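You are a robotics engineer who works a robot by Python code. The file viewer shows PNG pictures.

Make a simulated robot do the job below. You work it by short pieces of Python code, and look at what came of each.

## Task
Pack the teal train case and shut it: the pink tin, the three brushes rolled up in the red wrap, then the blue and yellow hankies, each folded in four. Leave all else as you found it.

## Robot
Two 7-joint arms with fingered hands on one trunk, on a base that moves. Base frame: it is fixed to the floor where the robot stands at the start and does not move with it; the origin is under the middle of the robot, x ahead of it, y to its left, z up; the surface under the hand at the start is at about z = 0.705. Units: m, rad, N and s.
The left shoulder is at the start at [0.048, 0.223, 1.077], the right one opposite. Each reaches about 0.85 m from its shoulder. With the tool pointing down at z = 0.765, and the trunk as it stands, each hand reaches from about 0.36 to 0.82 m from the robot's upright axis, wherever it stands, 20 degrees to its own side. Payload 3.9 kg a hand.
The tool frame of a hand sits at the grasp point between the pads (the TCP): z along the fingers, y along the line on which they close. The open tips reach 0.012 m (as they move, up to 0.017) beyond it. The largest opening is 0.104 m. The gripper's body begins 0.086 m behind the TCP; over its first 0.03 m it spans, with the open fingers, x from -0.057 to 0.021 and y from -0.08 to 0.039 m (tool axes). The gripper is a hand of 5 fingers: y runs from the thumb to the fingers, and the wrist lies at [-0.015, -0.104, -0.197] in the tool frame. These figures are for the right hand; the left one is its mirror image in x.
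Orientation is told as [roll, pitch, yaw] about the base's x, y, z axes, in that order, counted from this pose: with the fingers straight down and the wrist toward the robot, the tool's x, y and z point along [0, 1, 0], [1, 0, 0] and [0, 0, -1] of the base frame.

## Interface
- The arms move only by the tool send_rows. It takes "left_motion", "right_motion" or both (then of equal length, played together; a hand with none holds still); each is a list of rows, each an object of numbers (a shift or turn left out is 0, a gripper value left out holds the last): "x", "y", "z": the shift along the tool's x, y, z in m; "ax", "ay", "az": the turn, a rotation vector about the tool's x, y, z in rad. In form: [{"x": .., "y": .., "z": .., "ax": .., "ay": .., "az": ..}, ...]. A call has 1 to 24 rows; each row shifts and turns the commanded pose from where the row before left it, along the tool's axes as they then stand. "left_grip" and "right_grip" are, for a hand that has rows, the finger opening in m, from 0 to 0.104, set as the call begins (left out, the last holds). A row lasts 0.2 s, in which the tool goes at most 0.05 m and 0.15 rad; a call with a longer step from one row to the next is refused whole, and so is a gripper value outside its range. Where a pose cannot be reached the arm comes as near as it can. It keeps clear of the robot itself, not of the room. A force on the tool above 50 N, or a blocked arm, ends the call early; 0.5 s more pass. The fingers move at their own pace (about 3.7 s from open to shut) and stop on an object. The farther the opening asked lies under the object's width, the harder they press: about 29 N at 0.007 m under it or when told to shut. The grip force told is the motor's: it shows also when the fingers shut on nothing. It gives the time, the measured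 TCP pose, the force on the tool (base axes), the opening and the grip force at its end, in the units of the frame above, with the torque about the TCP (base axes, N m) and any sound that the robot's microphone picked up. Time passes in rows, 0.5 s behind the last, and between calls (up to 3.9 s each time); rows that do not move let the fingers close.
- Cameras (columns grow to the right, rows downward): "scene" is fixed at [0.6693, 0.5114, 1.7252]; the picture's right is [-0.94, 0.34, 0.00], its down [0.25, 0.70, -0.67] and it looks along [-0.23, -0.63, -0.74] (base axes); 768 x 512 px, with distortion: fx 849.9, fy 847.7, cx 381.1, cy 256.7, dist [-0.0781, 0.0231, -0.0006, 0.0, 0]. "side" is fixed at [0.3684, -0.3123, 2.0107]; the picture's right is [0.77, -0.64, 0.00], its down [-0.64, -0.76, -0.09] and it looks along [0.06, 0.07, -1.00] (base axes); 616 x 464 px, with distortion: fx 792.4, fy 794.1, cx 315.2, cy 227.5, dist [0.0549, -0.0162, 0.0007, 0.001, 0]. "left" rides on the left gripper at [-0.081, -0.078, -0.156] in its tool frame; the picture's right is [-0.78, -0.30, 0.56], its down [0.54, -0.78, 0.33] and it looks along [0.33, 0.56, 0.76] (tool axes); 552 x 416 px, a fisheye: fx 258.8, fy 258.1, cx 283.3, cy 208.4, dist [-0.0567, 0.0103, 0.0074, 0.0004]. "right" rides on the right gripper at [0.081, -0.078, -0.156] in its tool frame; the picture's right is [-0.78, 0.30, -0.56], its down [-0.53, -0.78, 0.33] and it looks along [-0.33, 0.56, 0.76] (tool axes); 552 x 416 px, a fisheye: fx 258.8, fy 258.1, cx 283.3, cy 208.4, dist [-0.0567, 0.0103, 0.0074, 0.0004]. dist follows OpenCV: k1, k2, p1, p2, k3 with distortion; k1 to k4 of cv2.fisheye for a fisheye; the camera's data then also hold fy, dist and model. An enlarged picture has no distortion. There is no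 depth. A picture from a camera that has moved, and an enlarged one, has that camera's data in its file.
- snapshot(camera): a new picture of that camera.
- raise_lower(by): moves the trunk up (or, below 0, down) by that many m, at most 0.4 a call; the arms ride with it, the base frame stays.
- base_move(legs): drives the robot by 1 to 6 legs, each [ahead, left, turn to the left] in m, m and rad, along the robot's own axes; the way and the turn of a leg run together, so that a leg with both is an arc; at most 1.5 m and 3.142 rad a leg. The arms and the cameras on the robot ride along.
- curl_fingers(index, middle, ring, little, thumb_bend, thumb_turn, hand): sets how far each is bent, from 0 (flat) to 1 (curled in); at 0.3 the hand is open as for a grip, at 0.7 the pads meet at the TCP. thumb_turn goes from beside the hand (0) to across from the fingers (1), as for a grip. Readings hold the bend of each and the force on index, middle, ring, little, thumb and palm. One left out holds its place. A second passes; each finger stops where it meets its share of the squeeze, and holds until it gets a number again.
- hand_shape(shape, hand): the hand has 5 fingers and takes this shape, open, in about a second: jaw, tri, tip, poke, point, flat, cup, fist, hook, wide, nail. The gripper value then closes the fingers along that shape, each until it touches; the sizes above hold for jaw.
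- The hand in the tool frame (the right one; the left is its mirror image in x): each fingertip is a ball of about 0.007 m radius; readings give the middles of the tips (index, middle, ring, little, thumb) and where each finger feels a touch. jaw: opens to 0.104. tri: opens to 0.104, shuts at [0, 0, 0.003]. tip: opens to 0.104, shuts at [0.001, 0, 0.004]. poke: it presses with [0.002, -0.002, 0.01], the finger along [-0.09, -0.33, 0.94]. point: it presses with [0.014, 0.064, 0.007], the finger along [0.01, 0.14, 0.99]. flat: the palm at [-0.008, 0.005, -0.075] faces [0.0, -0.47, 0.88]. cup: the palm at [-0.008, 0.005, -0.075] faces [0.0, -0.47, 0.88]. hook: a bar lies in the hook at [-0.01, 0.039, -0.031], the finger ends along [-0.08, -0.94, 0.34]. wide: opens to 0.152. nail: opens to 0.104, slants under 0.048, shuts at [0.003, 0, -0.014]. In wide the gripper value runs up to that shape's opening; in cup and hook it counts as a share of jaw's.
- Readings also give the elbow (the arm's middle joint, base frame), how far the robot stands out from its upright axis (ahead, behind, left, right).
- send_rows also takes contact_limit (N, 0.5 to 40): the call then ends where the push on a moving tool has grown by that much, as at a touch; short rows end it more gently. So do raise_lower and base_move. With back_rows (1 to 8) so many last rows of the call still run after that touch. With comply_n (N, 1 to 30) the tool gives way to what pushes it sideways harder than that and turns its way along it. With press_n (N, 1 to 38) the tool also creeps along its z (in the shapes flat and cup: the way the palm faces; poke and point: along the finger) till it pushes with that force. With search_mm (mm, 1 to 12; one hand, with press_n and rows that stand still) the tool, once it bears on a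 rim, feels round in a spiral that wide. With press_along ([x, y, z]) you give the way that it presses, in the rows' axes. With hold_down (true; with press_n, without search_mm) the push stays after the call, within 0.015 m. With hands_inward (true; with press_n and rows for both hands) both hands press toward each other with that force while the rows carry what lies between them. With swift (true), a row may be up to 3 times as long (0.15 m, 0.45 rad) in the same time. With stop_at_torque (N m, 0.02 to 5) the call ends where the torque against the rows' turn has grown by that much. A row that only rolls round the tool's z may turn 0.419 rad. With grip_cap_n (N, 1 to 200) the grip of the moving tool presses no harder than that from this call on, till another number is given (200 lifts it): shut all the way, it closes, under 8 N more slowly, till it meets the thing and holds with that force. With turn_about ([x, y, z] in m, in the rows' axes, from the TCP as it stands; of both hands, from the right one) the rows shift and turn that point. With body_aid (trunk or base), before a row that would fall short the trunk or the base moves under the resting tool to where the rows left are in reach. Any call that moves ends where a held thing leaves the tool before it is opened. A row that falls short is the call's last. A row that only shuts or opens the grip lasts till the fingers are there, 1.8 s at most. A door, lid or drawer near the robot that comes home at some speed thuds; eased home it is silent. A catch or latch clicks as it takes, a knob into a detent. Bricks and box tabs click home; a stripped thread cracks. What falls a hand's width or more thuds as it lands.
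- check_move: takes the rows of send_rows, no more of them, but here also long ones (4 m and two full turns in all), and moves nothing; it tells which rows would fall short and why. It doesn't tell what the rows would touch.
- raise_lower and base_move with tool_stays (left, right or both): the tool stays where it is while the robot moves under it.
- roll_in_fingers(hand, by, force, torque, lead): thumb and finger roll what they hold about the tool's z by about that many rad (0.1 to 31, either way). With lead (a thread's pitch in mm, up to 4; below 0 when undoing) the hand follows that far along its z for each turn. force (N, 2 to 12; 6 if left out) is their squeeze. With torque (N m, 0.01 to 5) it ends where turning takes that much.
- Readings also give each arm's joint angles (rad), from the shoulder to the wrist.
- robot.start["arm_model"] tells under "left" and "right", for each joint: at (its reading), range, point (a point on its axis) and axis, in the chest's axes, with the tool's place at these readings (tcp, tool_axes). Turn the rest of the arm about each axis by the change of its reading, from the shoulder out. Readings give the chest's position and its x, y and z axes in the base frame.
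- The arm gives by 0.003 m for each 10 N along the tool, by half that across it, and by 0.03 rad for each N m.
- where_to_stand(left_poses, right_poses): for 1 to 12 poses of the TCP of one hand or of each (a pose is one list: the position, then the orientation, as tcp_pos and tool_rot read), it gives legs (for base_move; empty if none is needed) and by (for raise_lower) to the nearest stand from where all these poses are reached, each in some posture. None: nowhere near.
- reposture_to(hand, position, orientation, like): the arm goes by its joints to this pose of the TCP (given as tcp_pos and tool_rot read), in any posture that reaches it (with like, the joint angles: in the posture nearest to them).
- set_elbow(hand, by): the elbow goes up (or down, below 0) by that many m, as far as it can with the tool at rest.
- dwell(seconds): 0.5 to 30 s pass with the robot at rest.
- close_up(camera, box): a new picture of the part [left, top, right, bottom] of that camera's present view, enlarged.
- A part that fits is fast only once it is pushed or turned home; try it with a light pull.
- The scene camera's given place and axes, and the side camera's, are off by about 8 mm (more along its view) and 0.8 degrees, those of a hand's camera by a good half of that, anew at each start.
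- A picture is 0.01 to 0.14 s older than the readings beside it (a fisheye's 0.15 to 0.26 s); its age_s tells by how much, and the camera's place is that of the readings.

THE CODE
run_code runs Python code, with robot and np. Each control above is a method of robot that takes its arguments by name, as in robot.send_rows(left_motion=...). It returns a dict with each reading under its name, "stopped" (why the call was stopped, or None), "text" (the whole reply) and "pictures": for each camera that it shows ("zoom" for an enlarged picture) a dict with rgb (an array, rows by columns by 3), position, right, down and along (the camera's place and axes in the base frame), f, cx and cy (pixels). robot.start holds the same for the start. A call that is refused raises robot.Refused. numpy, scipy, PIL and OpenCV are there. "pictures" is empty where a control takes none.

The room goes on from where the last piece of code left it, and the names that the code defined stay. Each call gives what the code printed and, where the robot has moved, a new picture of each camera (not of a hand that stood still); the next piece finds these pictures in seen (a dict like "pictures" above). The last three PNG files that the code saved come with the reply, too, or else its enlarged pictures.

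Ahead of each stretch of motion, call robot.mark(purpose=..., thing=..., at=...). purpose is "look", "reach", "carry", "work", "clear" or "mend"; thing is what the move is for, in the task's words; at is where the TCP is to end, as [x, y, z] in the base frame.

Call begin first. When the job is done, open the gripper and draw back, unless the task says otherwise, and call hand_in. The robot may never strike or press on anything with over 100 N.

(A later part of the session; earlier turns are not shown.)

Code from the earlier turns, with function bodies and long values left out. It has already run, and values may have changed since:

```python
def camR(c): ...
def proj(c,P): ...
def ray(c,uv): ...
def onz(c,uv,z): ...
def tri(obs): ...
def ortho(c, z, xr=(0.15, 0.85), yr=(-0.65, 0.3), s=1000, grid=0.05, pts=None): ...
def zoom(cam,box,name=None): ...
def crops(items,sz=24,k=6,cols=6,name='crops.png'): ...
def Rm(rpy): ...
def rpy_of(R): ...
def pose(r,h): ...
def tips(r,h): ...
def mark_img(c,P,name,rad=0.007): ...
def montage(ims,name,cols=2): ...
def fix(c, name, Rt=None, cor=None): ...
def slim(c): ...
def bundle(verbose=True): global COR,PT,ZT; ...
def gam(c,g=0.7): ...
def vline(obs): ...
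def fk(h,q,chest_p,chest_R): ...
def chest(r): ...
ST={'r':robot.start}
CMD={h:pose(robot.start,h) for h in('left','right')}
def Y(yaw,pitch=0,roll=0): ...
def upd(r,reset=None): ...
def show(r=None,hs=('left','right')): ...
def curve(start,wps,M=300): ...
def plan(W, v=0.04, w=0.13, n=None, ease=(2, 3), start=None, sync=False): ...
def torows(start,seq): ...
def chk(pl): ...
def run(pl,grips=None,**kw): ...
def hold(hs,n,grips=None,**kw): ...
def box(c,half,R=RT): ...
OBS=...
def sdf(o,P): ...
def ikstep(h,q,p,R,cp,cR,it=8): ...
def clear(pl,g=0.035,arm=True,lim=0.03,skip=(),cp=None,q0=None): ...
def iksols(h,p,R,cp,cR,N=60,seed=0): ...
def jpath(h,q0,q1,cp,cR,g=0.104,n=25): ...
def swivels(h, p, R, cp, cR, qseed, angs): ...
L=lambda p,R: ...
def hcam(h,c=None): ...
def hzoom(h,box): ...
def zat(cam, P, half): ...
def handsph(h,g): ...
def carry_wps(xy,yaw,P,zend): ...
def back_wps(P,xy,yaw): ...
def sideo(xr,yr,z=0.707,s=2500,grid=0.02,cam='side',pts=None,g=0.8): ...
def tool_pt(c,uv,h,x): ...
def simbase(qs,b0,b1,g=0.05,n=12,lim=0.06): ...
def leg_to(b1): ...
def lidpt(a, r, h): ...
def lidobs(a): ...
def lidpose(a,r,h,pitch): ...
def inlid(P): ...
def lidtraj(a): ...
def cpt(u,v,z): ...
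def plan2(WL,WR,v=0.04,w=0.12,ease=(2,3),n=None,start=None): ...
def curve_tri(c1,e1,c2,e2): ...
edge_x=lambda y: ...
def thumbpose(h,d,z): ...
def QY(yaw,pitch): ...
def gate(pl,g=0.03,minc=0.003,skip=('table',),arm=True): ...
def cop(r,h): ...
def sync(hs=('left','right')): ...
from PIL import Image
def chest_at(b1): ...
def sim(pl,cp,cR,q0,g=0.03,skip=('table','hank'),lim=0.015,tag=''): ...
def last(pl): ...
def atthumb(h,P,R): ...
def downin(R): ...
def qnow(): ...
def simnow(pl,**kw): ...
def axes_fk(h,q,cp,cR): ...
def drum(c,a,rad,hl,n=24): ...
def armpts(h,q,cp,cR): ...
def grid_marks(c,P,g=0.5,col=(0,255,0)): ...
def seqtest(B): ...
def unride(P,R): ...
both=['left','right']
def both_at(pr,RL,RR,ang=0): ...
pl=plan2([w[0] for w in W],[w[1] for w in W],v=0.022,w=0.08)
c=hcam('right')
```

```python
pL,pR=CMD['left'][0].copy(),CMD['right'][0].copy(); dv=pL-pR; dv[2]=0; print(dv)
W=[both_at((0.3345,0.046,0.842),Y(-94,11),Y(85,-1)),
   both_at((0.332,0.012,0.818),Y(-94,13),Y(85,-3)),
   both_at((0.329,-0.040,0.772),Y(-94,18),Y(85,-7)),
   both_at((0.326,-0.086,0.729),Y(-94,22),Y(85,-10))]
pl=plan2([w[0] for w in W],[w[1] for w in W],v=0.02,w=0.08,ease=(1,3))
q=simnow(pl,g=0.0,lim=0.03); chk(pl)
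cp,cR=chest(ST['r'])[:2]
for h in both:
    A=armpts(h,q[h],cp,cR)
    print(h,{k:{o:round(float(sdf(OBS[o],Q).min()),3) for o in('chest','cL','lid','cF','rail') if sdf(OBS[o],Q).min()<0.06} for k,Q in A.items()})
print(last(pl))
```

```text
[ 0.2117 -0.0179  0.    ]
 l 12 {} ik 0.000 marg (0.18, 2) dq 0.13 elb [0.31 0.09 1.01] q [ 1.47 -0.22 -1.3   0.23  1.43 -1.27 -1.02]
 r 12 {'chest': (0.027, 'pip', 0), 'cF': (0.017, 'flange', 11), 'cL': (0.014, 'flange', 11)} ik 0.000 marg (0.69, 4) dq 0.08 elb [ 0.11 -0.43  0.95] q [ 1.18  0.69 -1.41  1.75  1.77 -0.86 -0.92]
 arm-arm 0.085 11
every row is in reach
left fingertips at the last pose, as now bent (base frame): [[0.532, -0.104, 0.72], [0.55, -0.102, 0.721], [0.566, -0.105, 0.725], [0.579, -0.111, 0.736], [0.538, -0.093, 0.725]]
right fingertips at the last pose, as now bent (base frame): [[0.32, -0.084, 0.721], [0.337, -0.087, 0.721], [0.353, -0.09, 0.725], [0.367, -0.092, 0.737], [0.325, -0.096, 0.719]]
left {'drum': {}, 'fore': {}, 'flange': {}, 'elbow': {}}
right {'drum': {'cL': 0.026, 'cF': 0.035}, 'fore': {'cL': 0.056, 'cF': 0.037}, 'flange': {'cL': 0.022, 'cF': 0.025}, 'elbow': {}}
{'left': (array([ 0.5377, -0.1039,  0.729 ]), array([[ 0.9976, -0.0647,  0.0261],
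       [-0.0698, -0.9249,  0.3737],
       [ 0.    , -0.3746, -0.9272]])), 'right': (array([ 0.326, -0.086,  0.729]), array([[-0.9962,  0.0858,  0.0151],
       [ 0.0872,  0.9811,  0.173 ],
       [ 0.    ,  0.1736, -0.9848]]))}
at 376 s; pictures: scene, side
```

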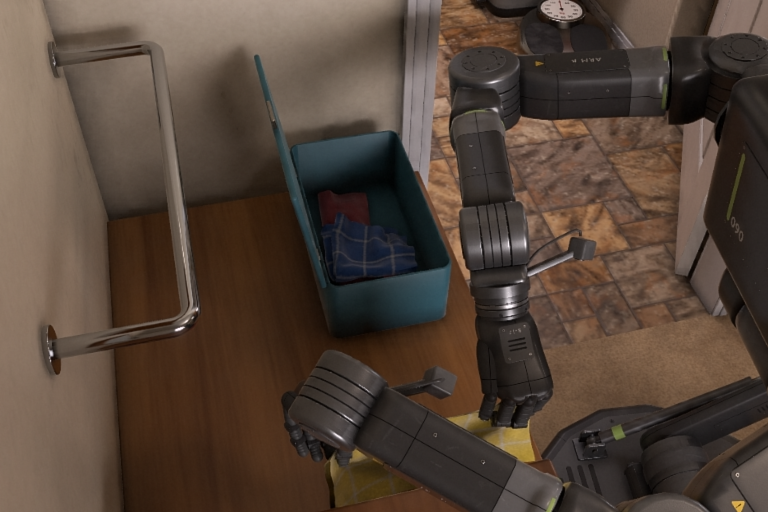

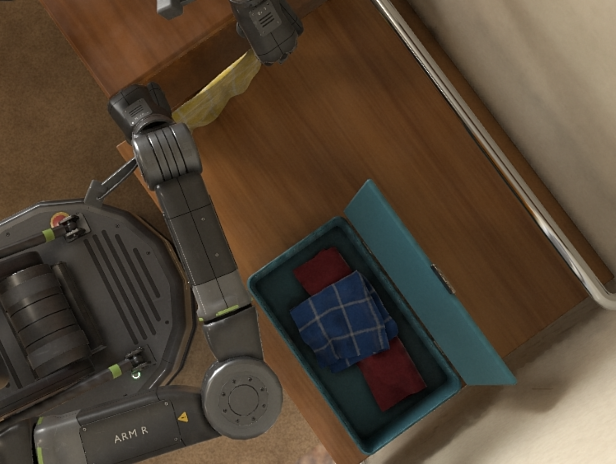

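```python
W=[both_at((0.334,0.046,0.842),Y(-94,11),Y(85,-1)),
   both_at((0.331,0.013,0.818),Y(-94,13),Y(85,-3)),
   both_at((0.326,-0.038,0.772),Y(-94,17),Y(85,-7)),
   both_at((0.322,-0.083,0.729),Y(-94,21),Y(85,-9))]
pl=plan2([w[0] for w in W],[w[1] for w in W],v=0.02,w=0.08,ease=(1,3))
q=simnow(pl,g=0.0,lim=0.03); rr=chk(pl); assert 'every row is in reach' in rr['text']
robot.mark(purpose='work',thing='yellow hanky',at=[0.322,-0.083,0.729])
r=run(pl); show()
sideo((0.26,0.62),(-0.2,0.12),z=0.71,s=2000).save('a.png')
```

```text
l 12 {} ik 0.000 marg (0.28, 2) dq 0.10 elb [0.32 0.12 0.99] q [ 1.44 -0.12 -1.31  0.43  1.42 -1.28 -0.93]
 r 12 {'chest': (0.027, 'pip', 1), 'cF': (0.021, 'flange', 11), 'cL': (0.019, 'flange', 11)} ik 0.000 marg (0.68, 4) dq 0.07 elb [ 0.12 -0.43  0.95] q [ 1.19  0.69 -1.43  1.77  1.74 -0.85 -0.88]
 arm-arm 0.085 11
every row is in reach
left fingertips at the last pose, as now bent (base frame): [[0.528, -0.101, 0.72], [0.546, -0.1, 0.721], [0.562, -0.102, 0.725], [0.575, -0.108, 0.736], [0.534, -0.09, 0.724]]
right fingertips at the last pose, as now bent (base frame): [[0.316, -0.081, 0.721], [0.333, -0.084, 0.721], [0.349, -0.087, 0.724], [0.363, -0.088, 0.736], [0.321, -0.093, 0.719]]
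t 379.8 stopped None base [-0.0714, 0.0316, -0.221] chest [-0.0597, 0.0291, 1.0814]
left [ 0.5339 -0.1004  0.7247] [  0.1  21.  -94.1] err [ 0.2  0.5 -4.3] F [-0.9, 0.5, 0.1] w 0.0 g 12.2 ff [0.0, 0.0, 0.0, 0.1, 0.0, 0.0] elbow [0.32, 0.12, 0.996] q [1.44, -0.103, -1.361, 0.447, 1.47, -1.257, -0.929]
right [ 0.3213 -0.086   0.7252] [ 0.2 -8.9 85.3] err [-0.7 -3.  -3.8] F [0.8, 0.3, 2.0] w 0.0 g 11.8 ff [0.0, 0.0, 0.1, 0.0, 0.0, 0.0] elbow [0.113, -0.433, 0.946] q [1.182, 0.684, -1.422, 1.765, 1.735, -0.866, -0.887]
at 380 s; pictures: scene, right, left, side, a.png
```

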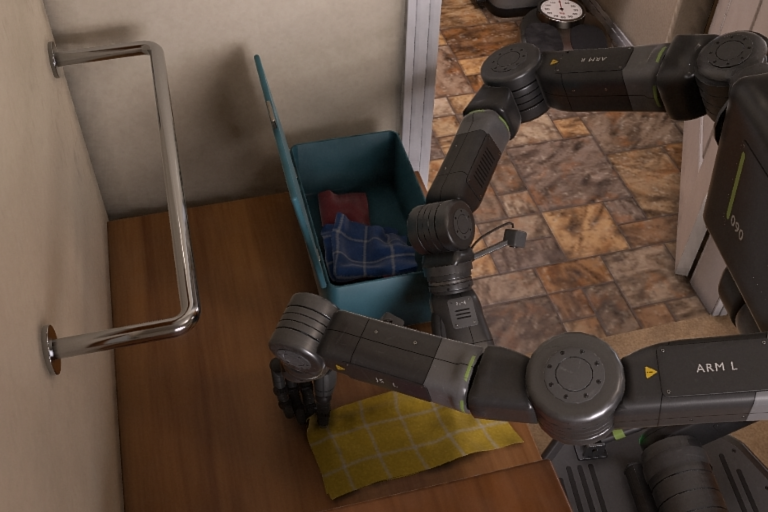

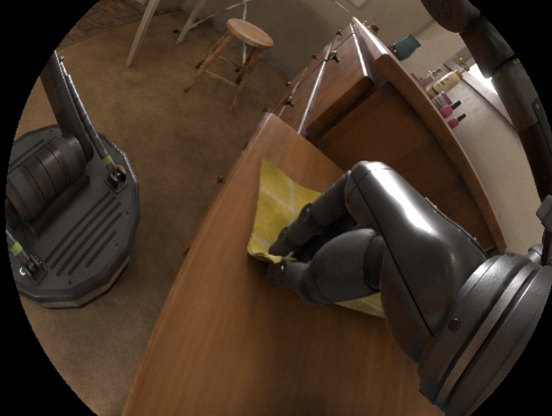

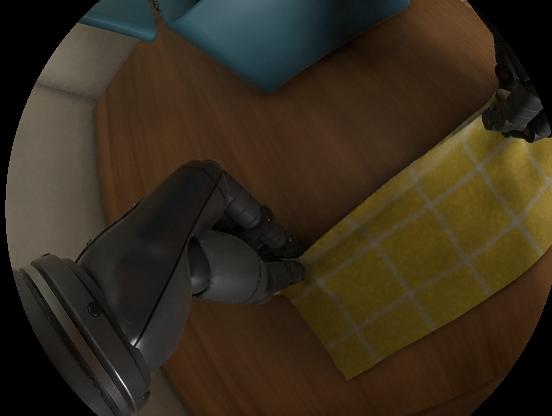

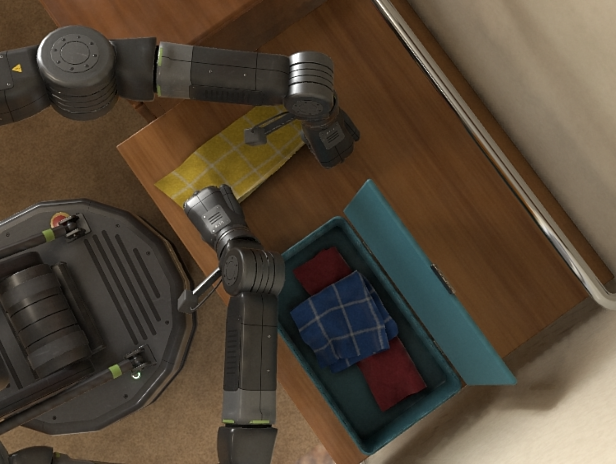

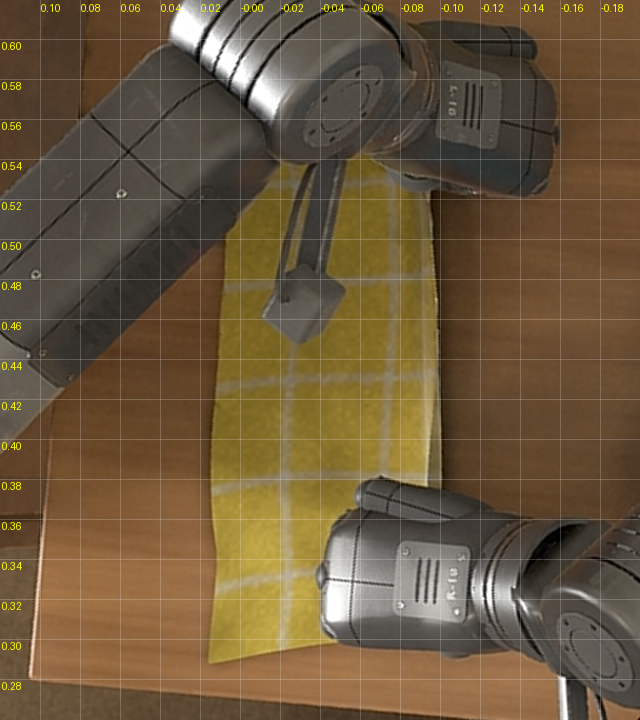

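```python
gam(hzoom('right',[215,150,335,270]),0.7).resize((900,900),Image.BICUBIC).save('a.png')
gam(hzoom('left',[265,260,395,390]),0.55).resize((900,900),Image.BICUBIC).save('b.png')
gam(zoom('scene',[295,380,545,512]),0.7).save('c.png')
```

```text
at 380 s; pictures: a.png, b.png, c.png
```

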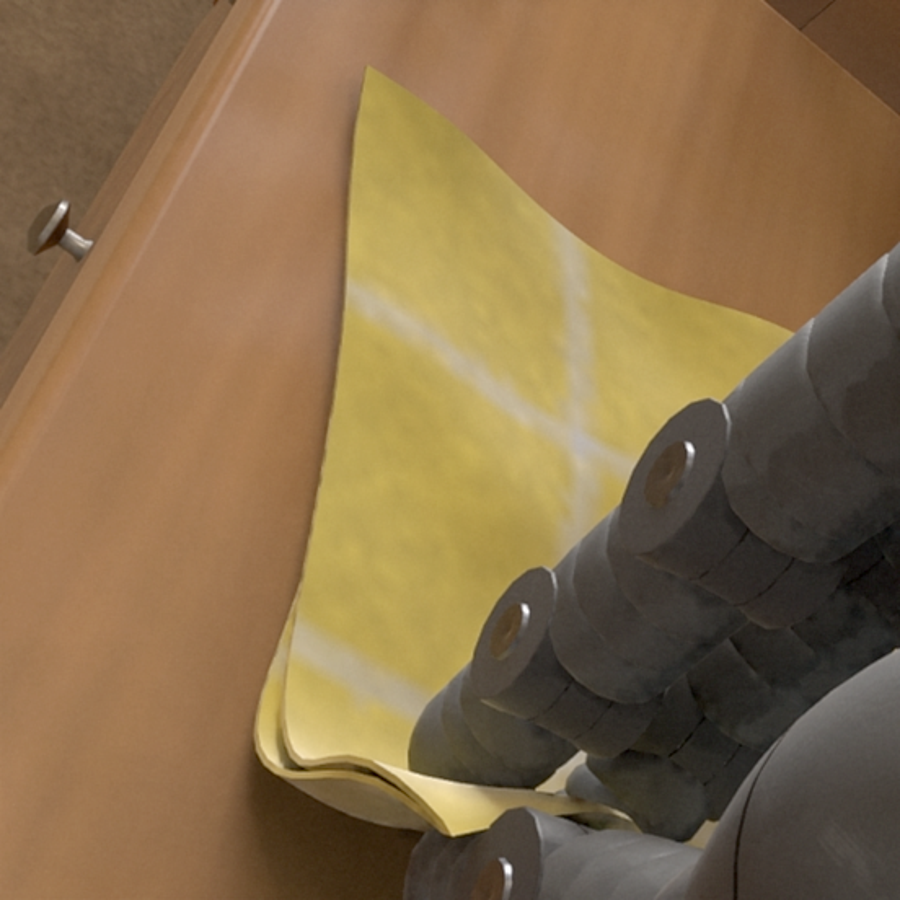

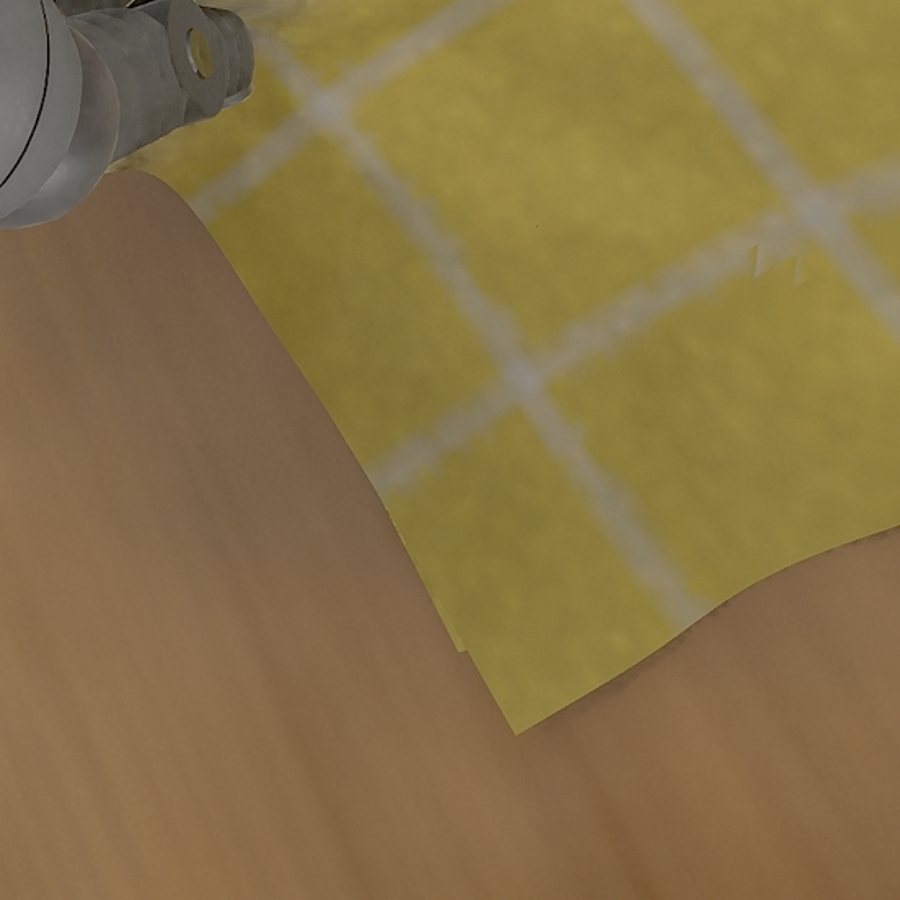

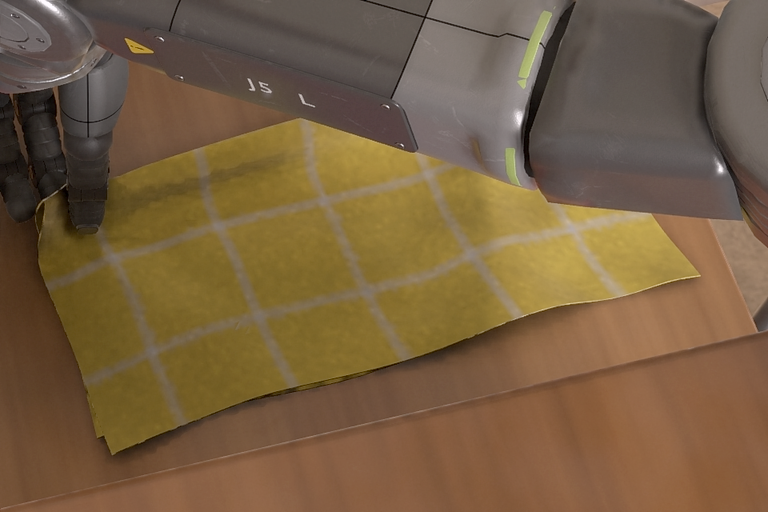

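```python
sync()
pL,RL=CMD['left'];pR,RR=CMD['right']
p1=plan({'left':[(pL+[0,-0.006,0.002],RL)],'right':[(pR+[0,-0.004,0.003],RR)]},n=6,ease=(0,0))
WL=[(pL+[-0.002,-0.008,0.035],Y(-93,18)),((0.525,-0.04,0.86),Y(-86,8)),((0.505,0.07,0.925),Y(-70,-4)),((0.49,0.19,0.945),Y(-55,-12))]
WR=[(pR+[0,-0.004,0.035],Y(85,-7)),((0.335,-0.085,0.785),Y(72,-3)),((0.375,-0.068,0.795),Y(38,0)),((0.425,-0.05,0.775),Y(-1,0))]
p2=plan2(WL,WR,v=0.042,w=0.13,start=last(p1))
q=simnow(p1,g=0.03,lim=0.03); q=simnow(p2,q0=q,g=0.064,lim=0.03)
```

```text
l 6 {} ik 0.000 marg (0.25, 2) dq 0.03 elb [0.32 0.1  1.  ] q [ 1.45 -0.15 -1.36  0.36  1.47 -1.25 -0.96]
 r 6 {'cF': (0.015, 'flange', 5), 'cL': (0.013, 'flange', 4)} ik 0.000 marg (0.75, 4) dq 0.01 elb [ 0.11 -0.44  0.95] q [ 1.18  0.7  -1.42  1.76  1.75 -0.87 -0.9 ]
 arm-arm 0.085 5
 l 16 {} ik 0.000 marg (0.3, 2) dq 0.22 elb [0.2  0.51 1.04] q [ 1.31  1.25 -0.96  1.89  1.66 -0.98 -0.17]
 r 16 {'cF': (0.028, 'flange', 0), 'cL': (0.027, 'flange', 0)} ik 0.000 marg (0.55, 4) dq 0.22 elb [ 0.2  -0.34  0.96] q [ 1.32  0.32 -1.45  1.79  0.6  -1.43  1.26]
 arm-arm 0.083 0
at 380 s; pictures: none, as the robot has not moved
```

```python
robot.mark(purpose='clear',thing='yellow hanky',at=[0.321,-0.09,0.76])
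r=run(p1,{'left':0.03,'right':0.03})
print(r['left_grip_width'],r['right_grip_width'])
robot.mark(purpose='reach',thing='yellow hanky',at=[0.425,-0.05,0.775])
p2=plan2(WL,WR,v=0.042,w=0.13)
rr=chk(p2); assert 'every row is in reach' in rr['text']
r=run(p2,{'right':0.064}); show()
sideo((0.26,0.62),(-0.2,0.12),z=0.71,s=2000).save('a.png')
gam(zat('scene',(0.43,-0.05,0.71),140),0.7).save('b.png')
```

```text
0.0306 0.0288
every row is in reach
left fingertips at the last pose, as now bent (base frame): [[0.496, 0.168, 0.946], [0.51, 0.178, 0.946], [0.523, 0.188, 0.95], [0.536, 0.197, 0.963], [0.475, 0.208, 0.938]]
right fingertips at the last pose, as now bent (base frame): [[0.448, -0.043, 0.771], [0.447, -0.06, 0.771], [0.448, -0.076, 0.773], [0.45, -0.092, 0.786], [0.402, -0.048, 0.772]]
t 385.8 stopped None base [-0.0714, 0.0316, -0.221] chest [-0.0601, 0.0322, 1.0822]
left [0.4886 0.1902 0.9454] [  0.  -11.9 -54.8] err [-1.4  0.2  0.4] F [0.1, 0.5, 0.1] w 0.0306 g 0.2 ff [0.1, 0.0, 0.0, 0.0, 0.1, 0.1] elbow [0.202, 0.514, 1.043] q [1.307, 1.253, -0.96, 1.897, 1.649, -0.983, -0.161]
right [ 0.4249 -0.0484  0.7747] [-0.1  0.2 -1.2] err [-0.1  1.6 -0.3] F [0.1, 0.3, 0.1] w 0.0627 g 0.0 ff [0.0, 0.1, 0.0, 0.0, 0.1, 0.0] elbow [0.198, -0.34, 0.959] q [1.314, 0.312, -1.452, 1.789, 0.597, -1.435, 1.262]
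at 386 s; pictures: scene, right, left, side, a.png, b.png
```

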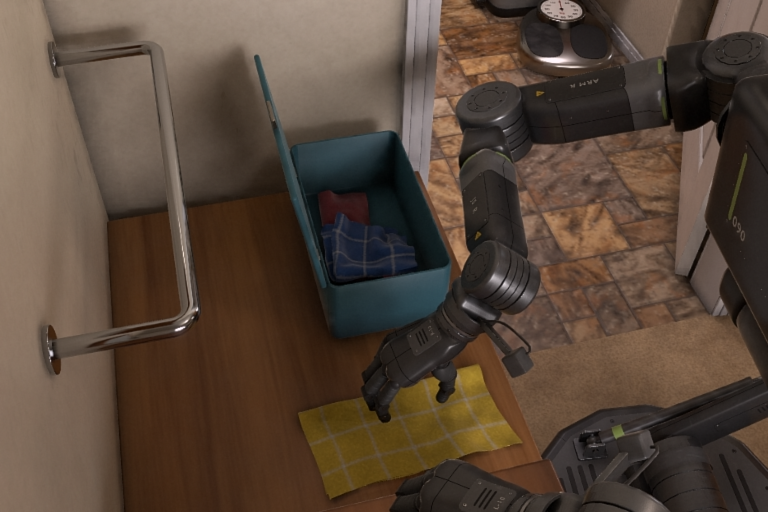

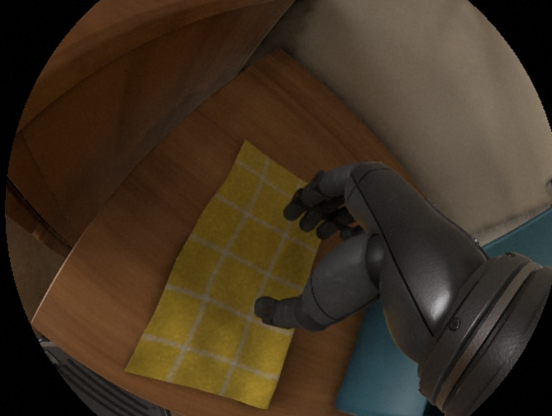

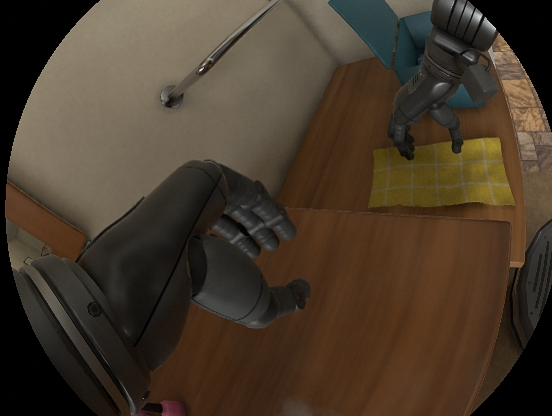

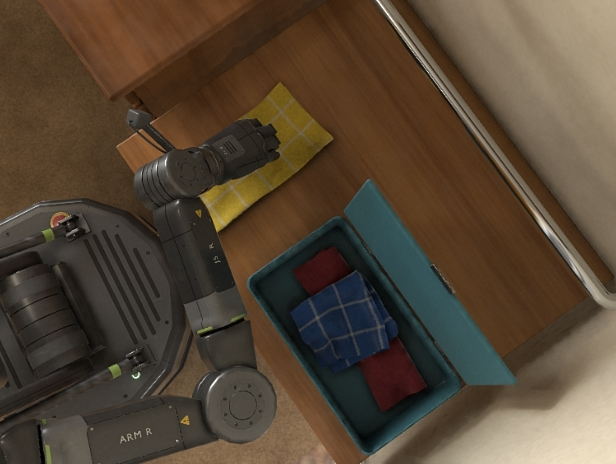

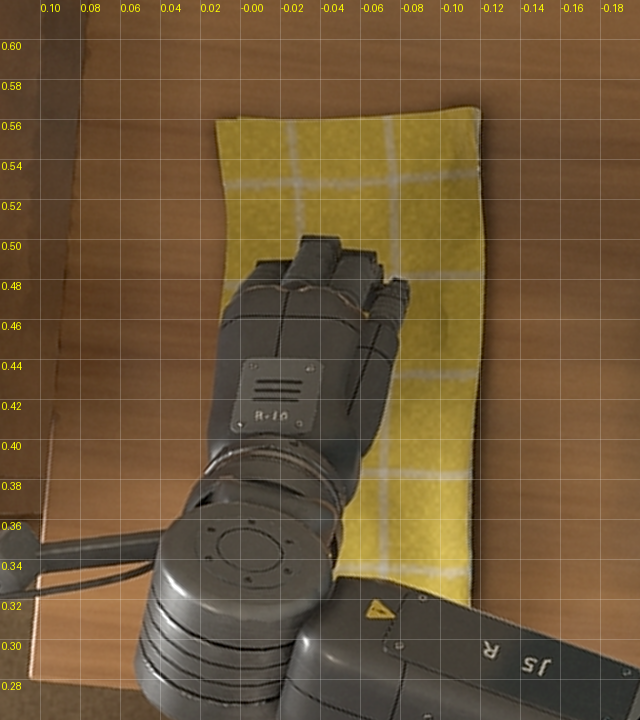

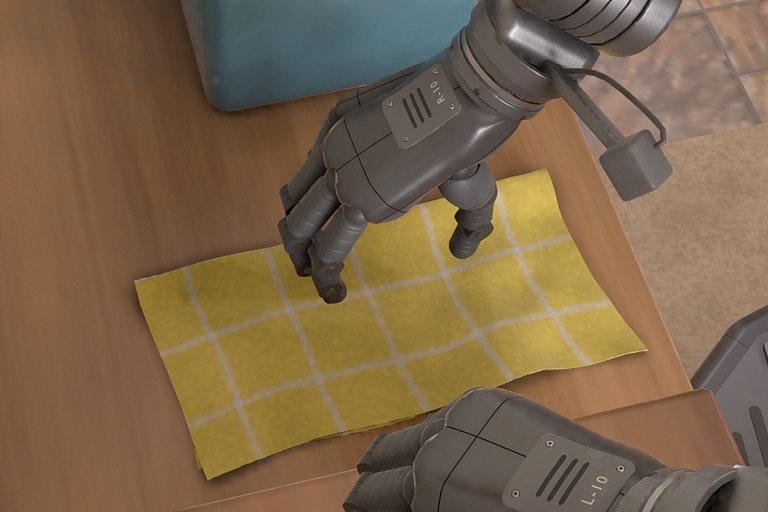

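```python
sideo((0.26,0.62),(-0.2,0.12),z=0.709,s=2000,cam='right',g=0.7).save('a.png')
sideo((0.26,0.62),(-0.2,0.12),z=0.709,s=2000,cam='scene',g=0.7).save('b.png')
gam(hzoom('right',[115,300,285,416]),0.7).resize((1000,680),Image.BICUBIC).save('c.png')
```

```text
at 386 s; pictures: a.png, b.png, c.png
```

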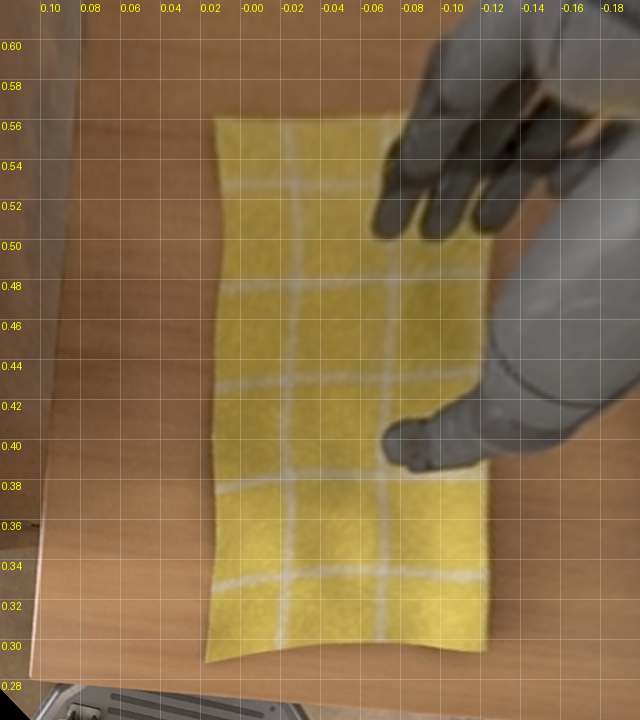

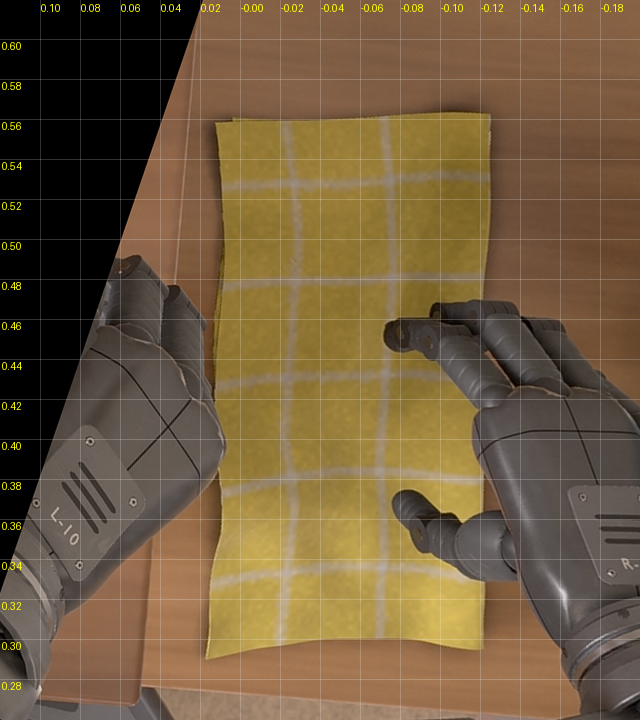

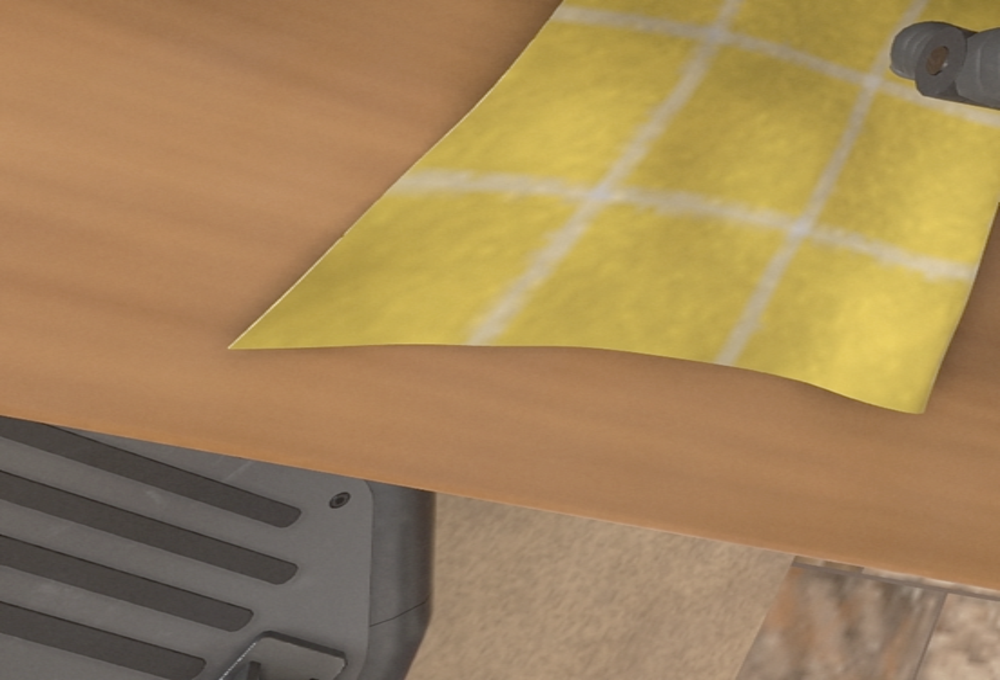

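```python
a=gam(zat('scene',(0.32,0.0,0.71),45),0.7)
b=gam(zat('left',(0.32,0.0,0.71),32),0.8)
c=gam(zat('side',(0.32,0.0,0.71),45),0.7)
a.save('a.png');b.resize((900,900),Image.BICUBIC).save('b.png');c.save('c.png')
```

```text
at 386 s; pictures: a.png, b.png, c.png
```

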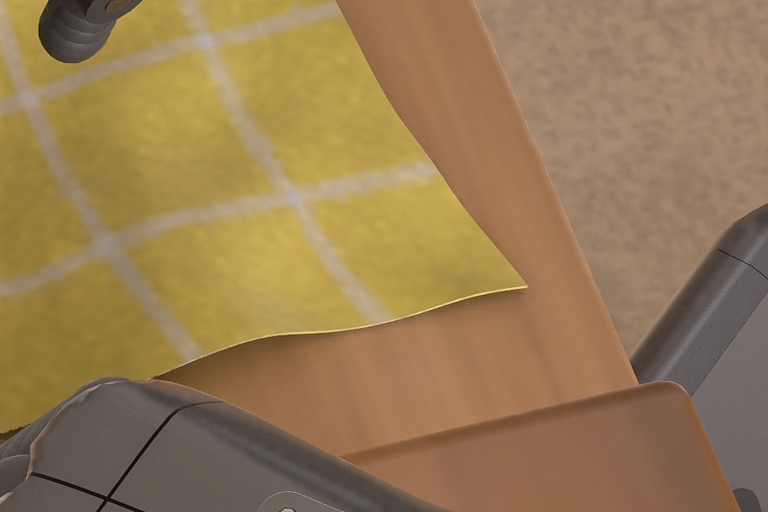

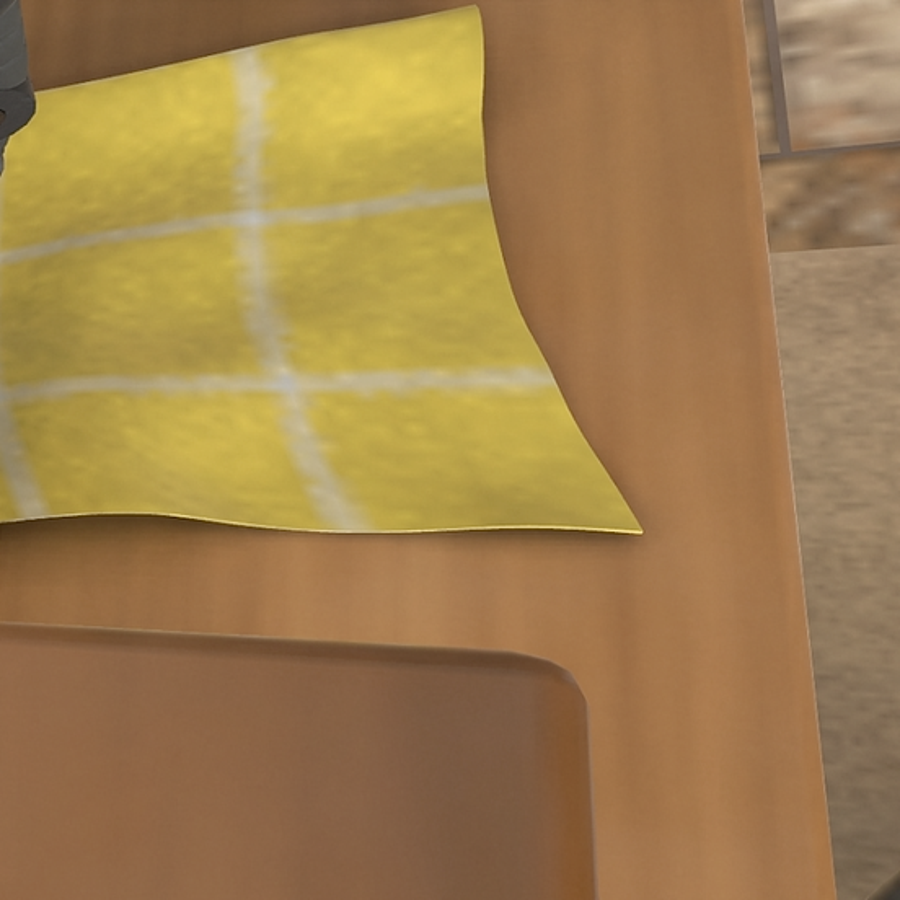

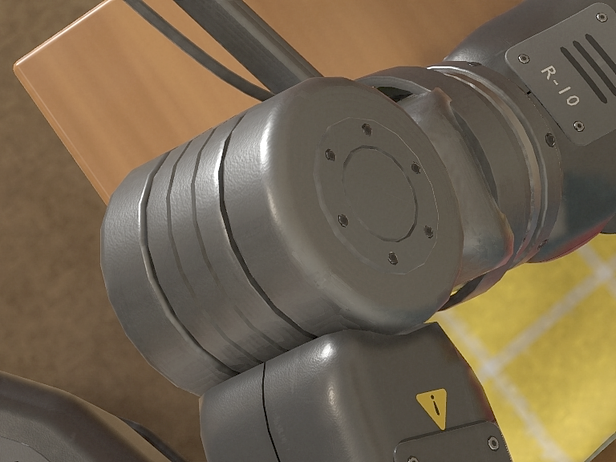

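```python
robot.mark(purpose='reach',thing='yellow hanky',at=[0.4295,-0.055,0.7205])
pl=plan({'right':[((0.4295,-0.055,0.735),Y(0.5,0)),((0.4295,-0.055,0.7215),Y(0.5,0))]},v=0.02,ease=(1,2))
r=run(pl); show(hs=['right'])
robot.mark(purpose='work',thing='yellow hanky',at=[0.4295,-0.055,0.718])
sync(['right'])
r=hold(['right'],5,press_n=7); show(hs=['right'])
r=hold(['right'],12,{'right':0},press_n=7,grip_cap_n=14); sync(['right']); show(hs=['right'])
gam(zat('right',pose(r,'right')[0],80),0.7).resize((800,800),Image.BICUBIC).save('a.png')
gam(zat('scene',(0.43,-0.05,0.71),120),0.7).save('b.png')
gam(zat('left',(0.43,-0.05,0.72),70),0.7).resize((800,800),Image.BICUBIC).save('c.png')
```

```text
t 387.0 stopped None base [-0.0714, 0.0316, -0.221] chest [-0.0596, 0.0321, 1.0811]
right [ 0.4294 -0.0535  0.7208] [0.2 0.2 0.4] err [-0.1  1.5 -0.7] F [0.0, 0.0, -0.1] w 0.0627 g 0.2 ff [0.0, 0.0, 0.1, 0.1, 0.0, 0.0] elbow [0.1869, -0.341, 0.937] q [1.244, 0.325, -1.51, 1.712, 0.522, -1.299, 1.25]
t 388.6 stopped None base [-0.0714, 0.0316, -0.221] chest [-0.0607, 0.0321, 1.0813]
right [ 0.4311 -0.0535  0.7168] [ 0.2 -0.2  0.3] err [0. 0. 0.] F [-0.6, -0.5, 7.4] w 0.063 g 0.0 ff [0.1, 0.1, 0.0, 0.0, 0.0, 0.0] elbow [0.186, -0.34, 0.934] q [1.236, 0.321, -1.511, 1.7, 0.508, -1.288, 1.25]
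t 394.2 stopped None base [-0.0714, 0.0316, -0.221] chest [-0.0607, 0.0321, 1.0812]
right [ 0.4301 -0.0531  0.7184] [0.3 0.1 0.4] err [0. 0. 0.] F [-0.2, -0.1, 6.3] w 0.0 g 14.1 ff [0.1, 0.0, 0.0, 0.0, 0.0, 0.0] elbow [0.186, -0.34, 0.934] q [1.236, 0.323, -1.506, 1.703, 0.515, -1.292, 1.244]
at 394 s; pictures: scene, right, side, a.png, b.png, c.png
```

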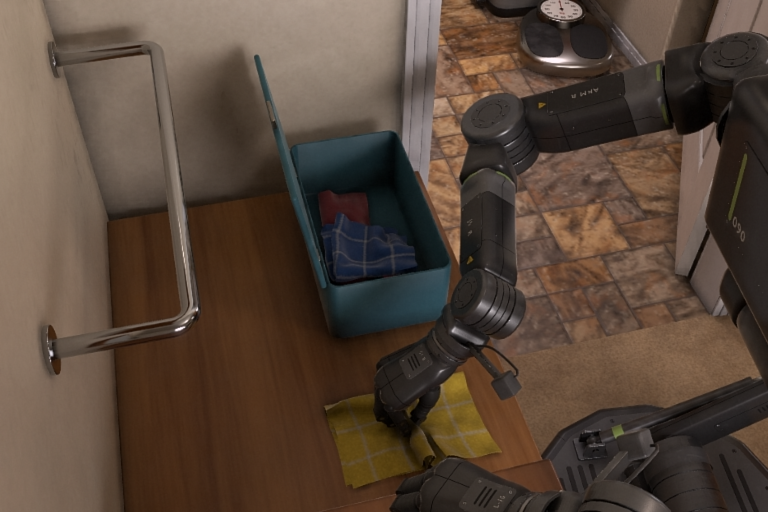

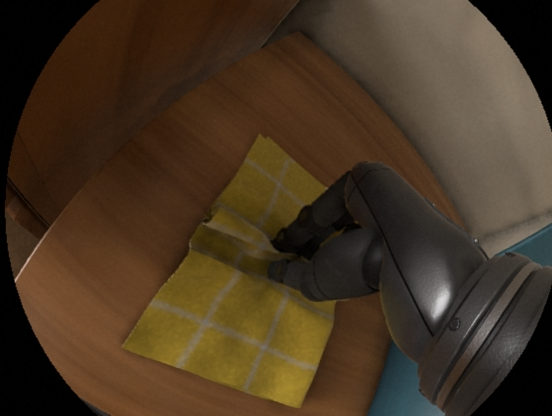

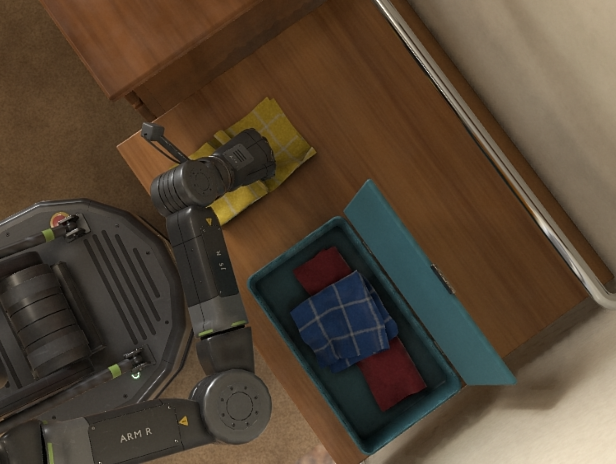

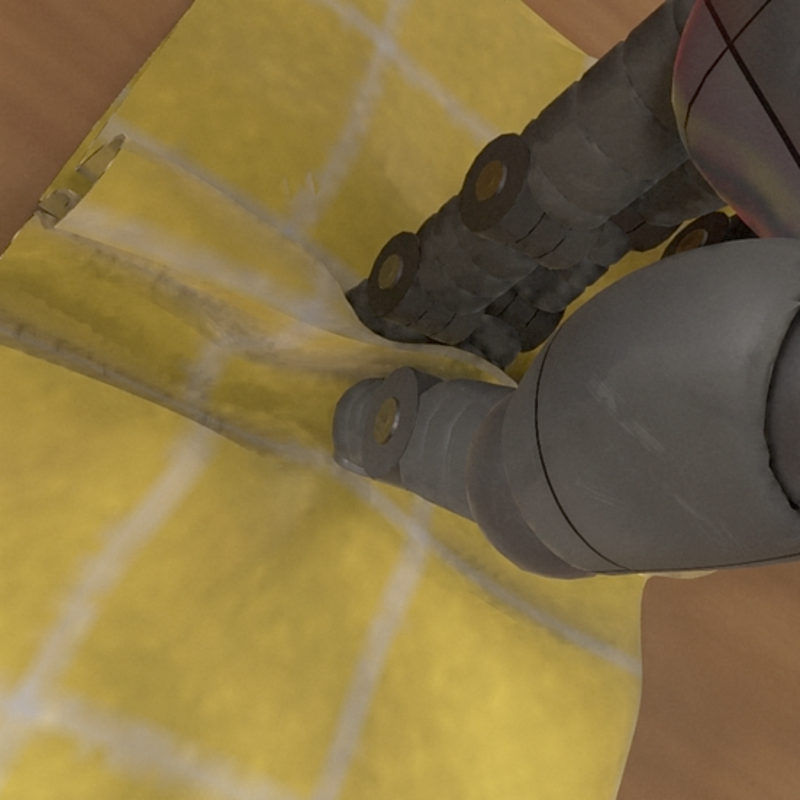

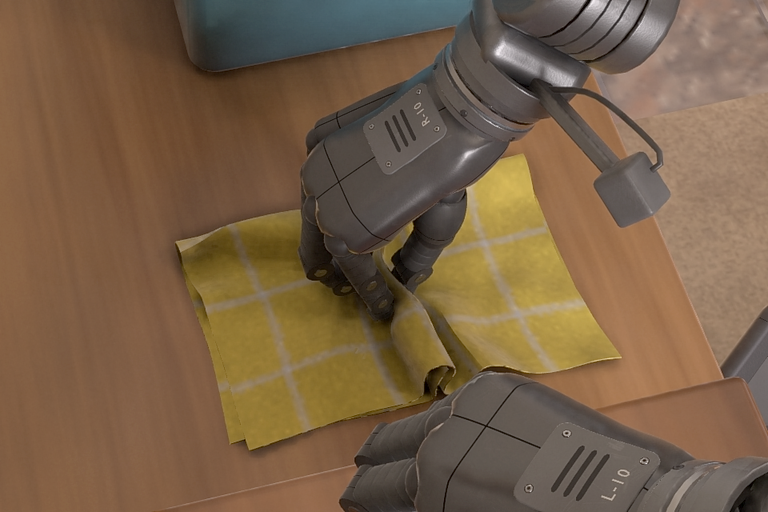

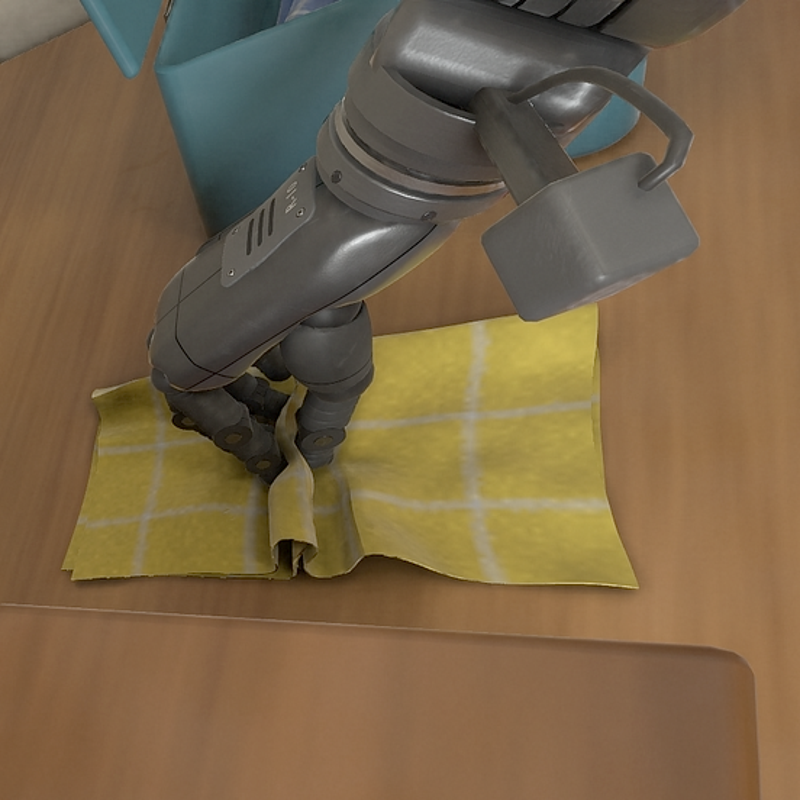

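```python
robot.mark(purpose='work',thing='yellow hanky',at=[0.428,-0.053,0.875])
pl=plan({'right':[((0.430,-0.053,0.76),Y(0.5,0)),((0.428,-0.053,0.875),Y(6,-2))]},v=0.025,ease=(3,1))
r=run(pl); show(hs=['right'])
gam(zat('right',(0.43,-0.05,0.81),90),0.7).resize((800,800),Image.BICUBIC).save('a.png')
gam(zat('scene',(0.43,-0.05,0.80),110),0.7).save('b.png')
gam(zat('left',(0.43,-0.05,0.81),80),0.7).resize((800,800),Image.BICUBIC).save('c.png')
```

```text
t 396.3 stopped None base [-0.0714, 0.0316, -0.221] chest [-0.0595, 0.0321, 1.0805]
right [ 0.4275 -0.0526  0.8721] [-0.5 -1.9  6. ] err [-0.5  0.4 -2.9] F [0.2, -0.1, 0.0] w 0.0 g 13.3 ff [0.0, 0.1, 0.0, 0.0, 0.1, 0.0] elbow [0.207, -0.356, 1.01] q [1.478, 0.356, -1.342, 1.876, 0.789, -1.484, 1.117]
at 397 s; pictures: scene, right, side, a.png, b.png, c.png
```

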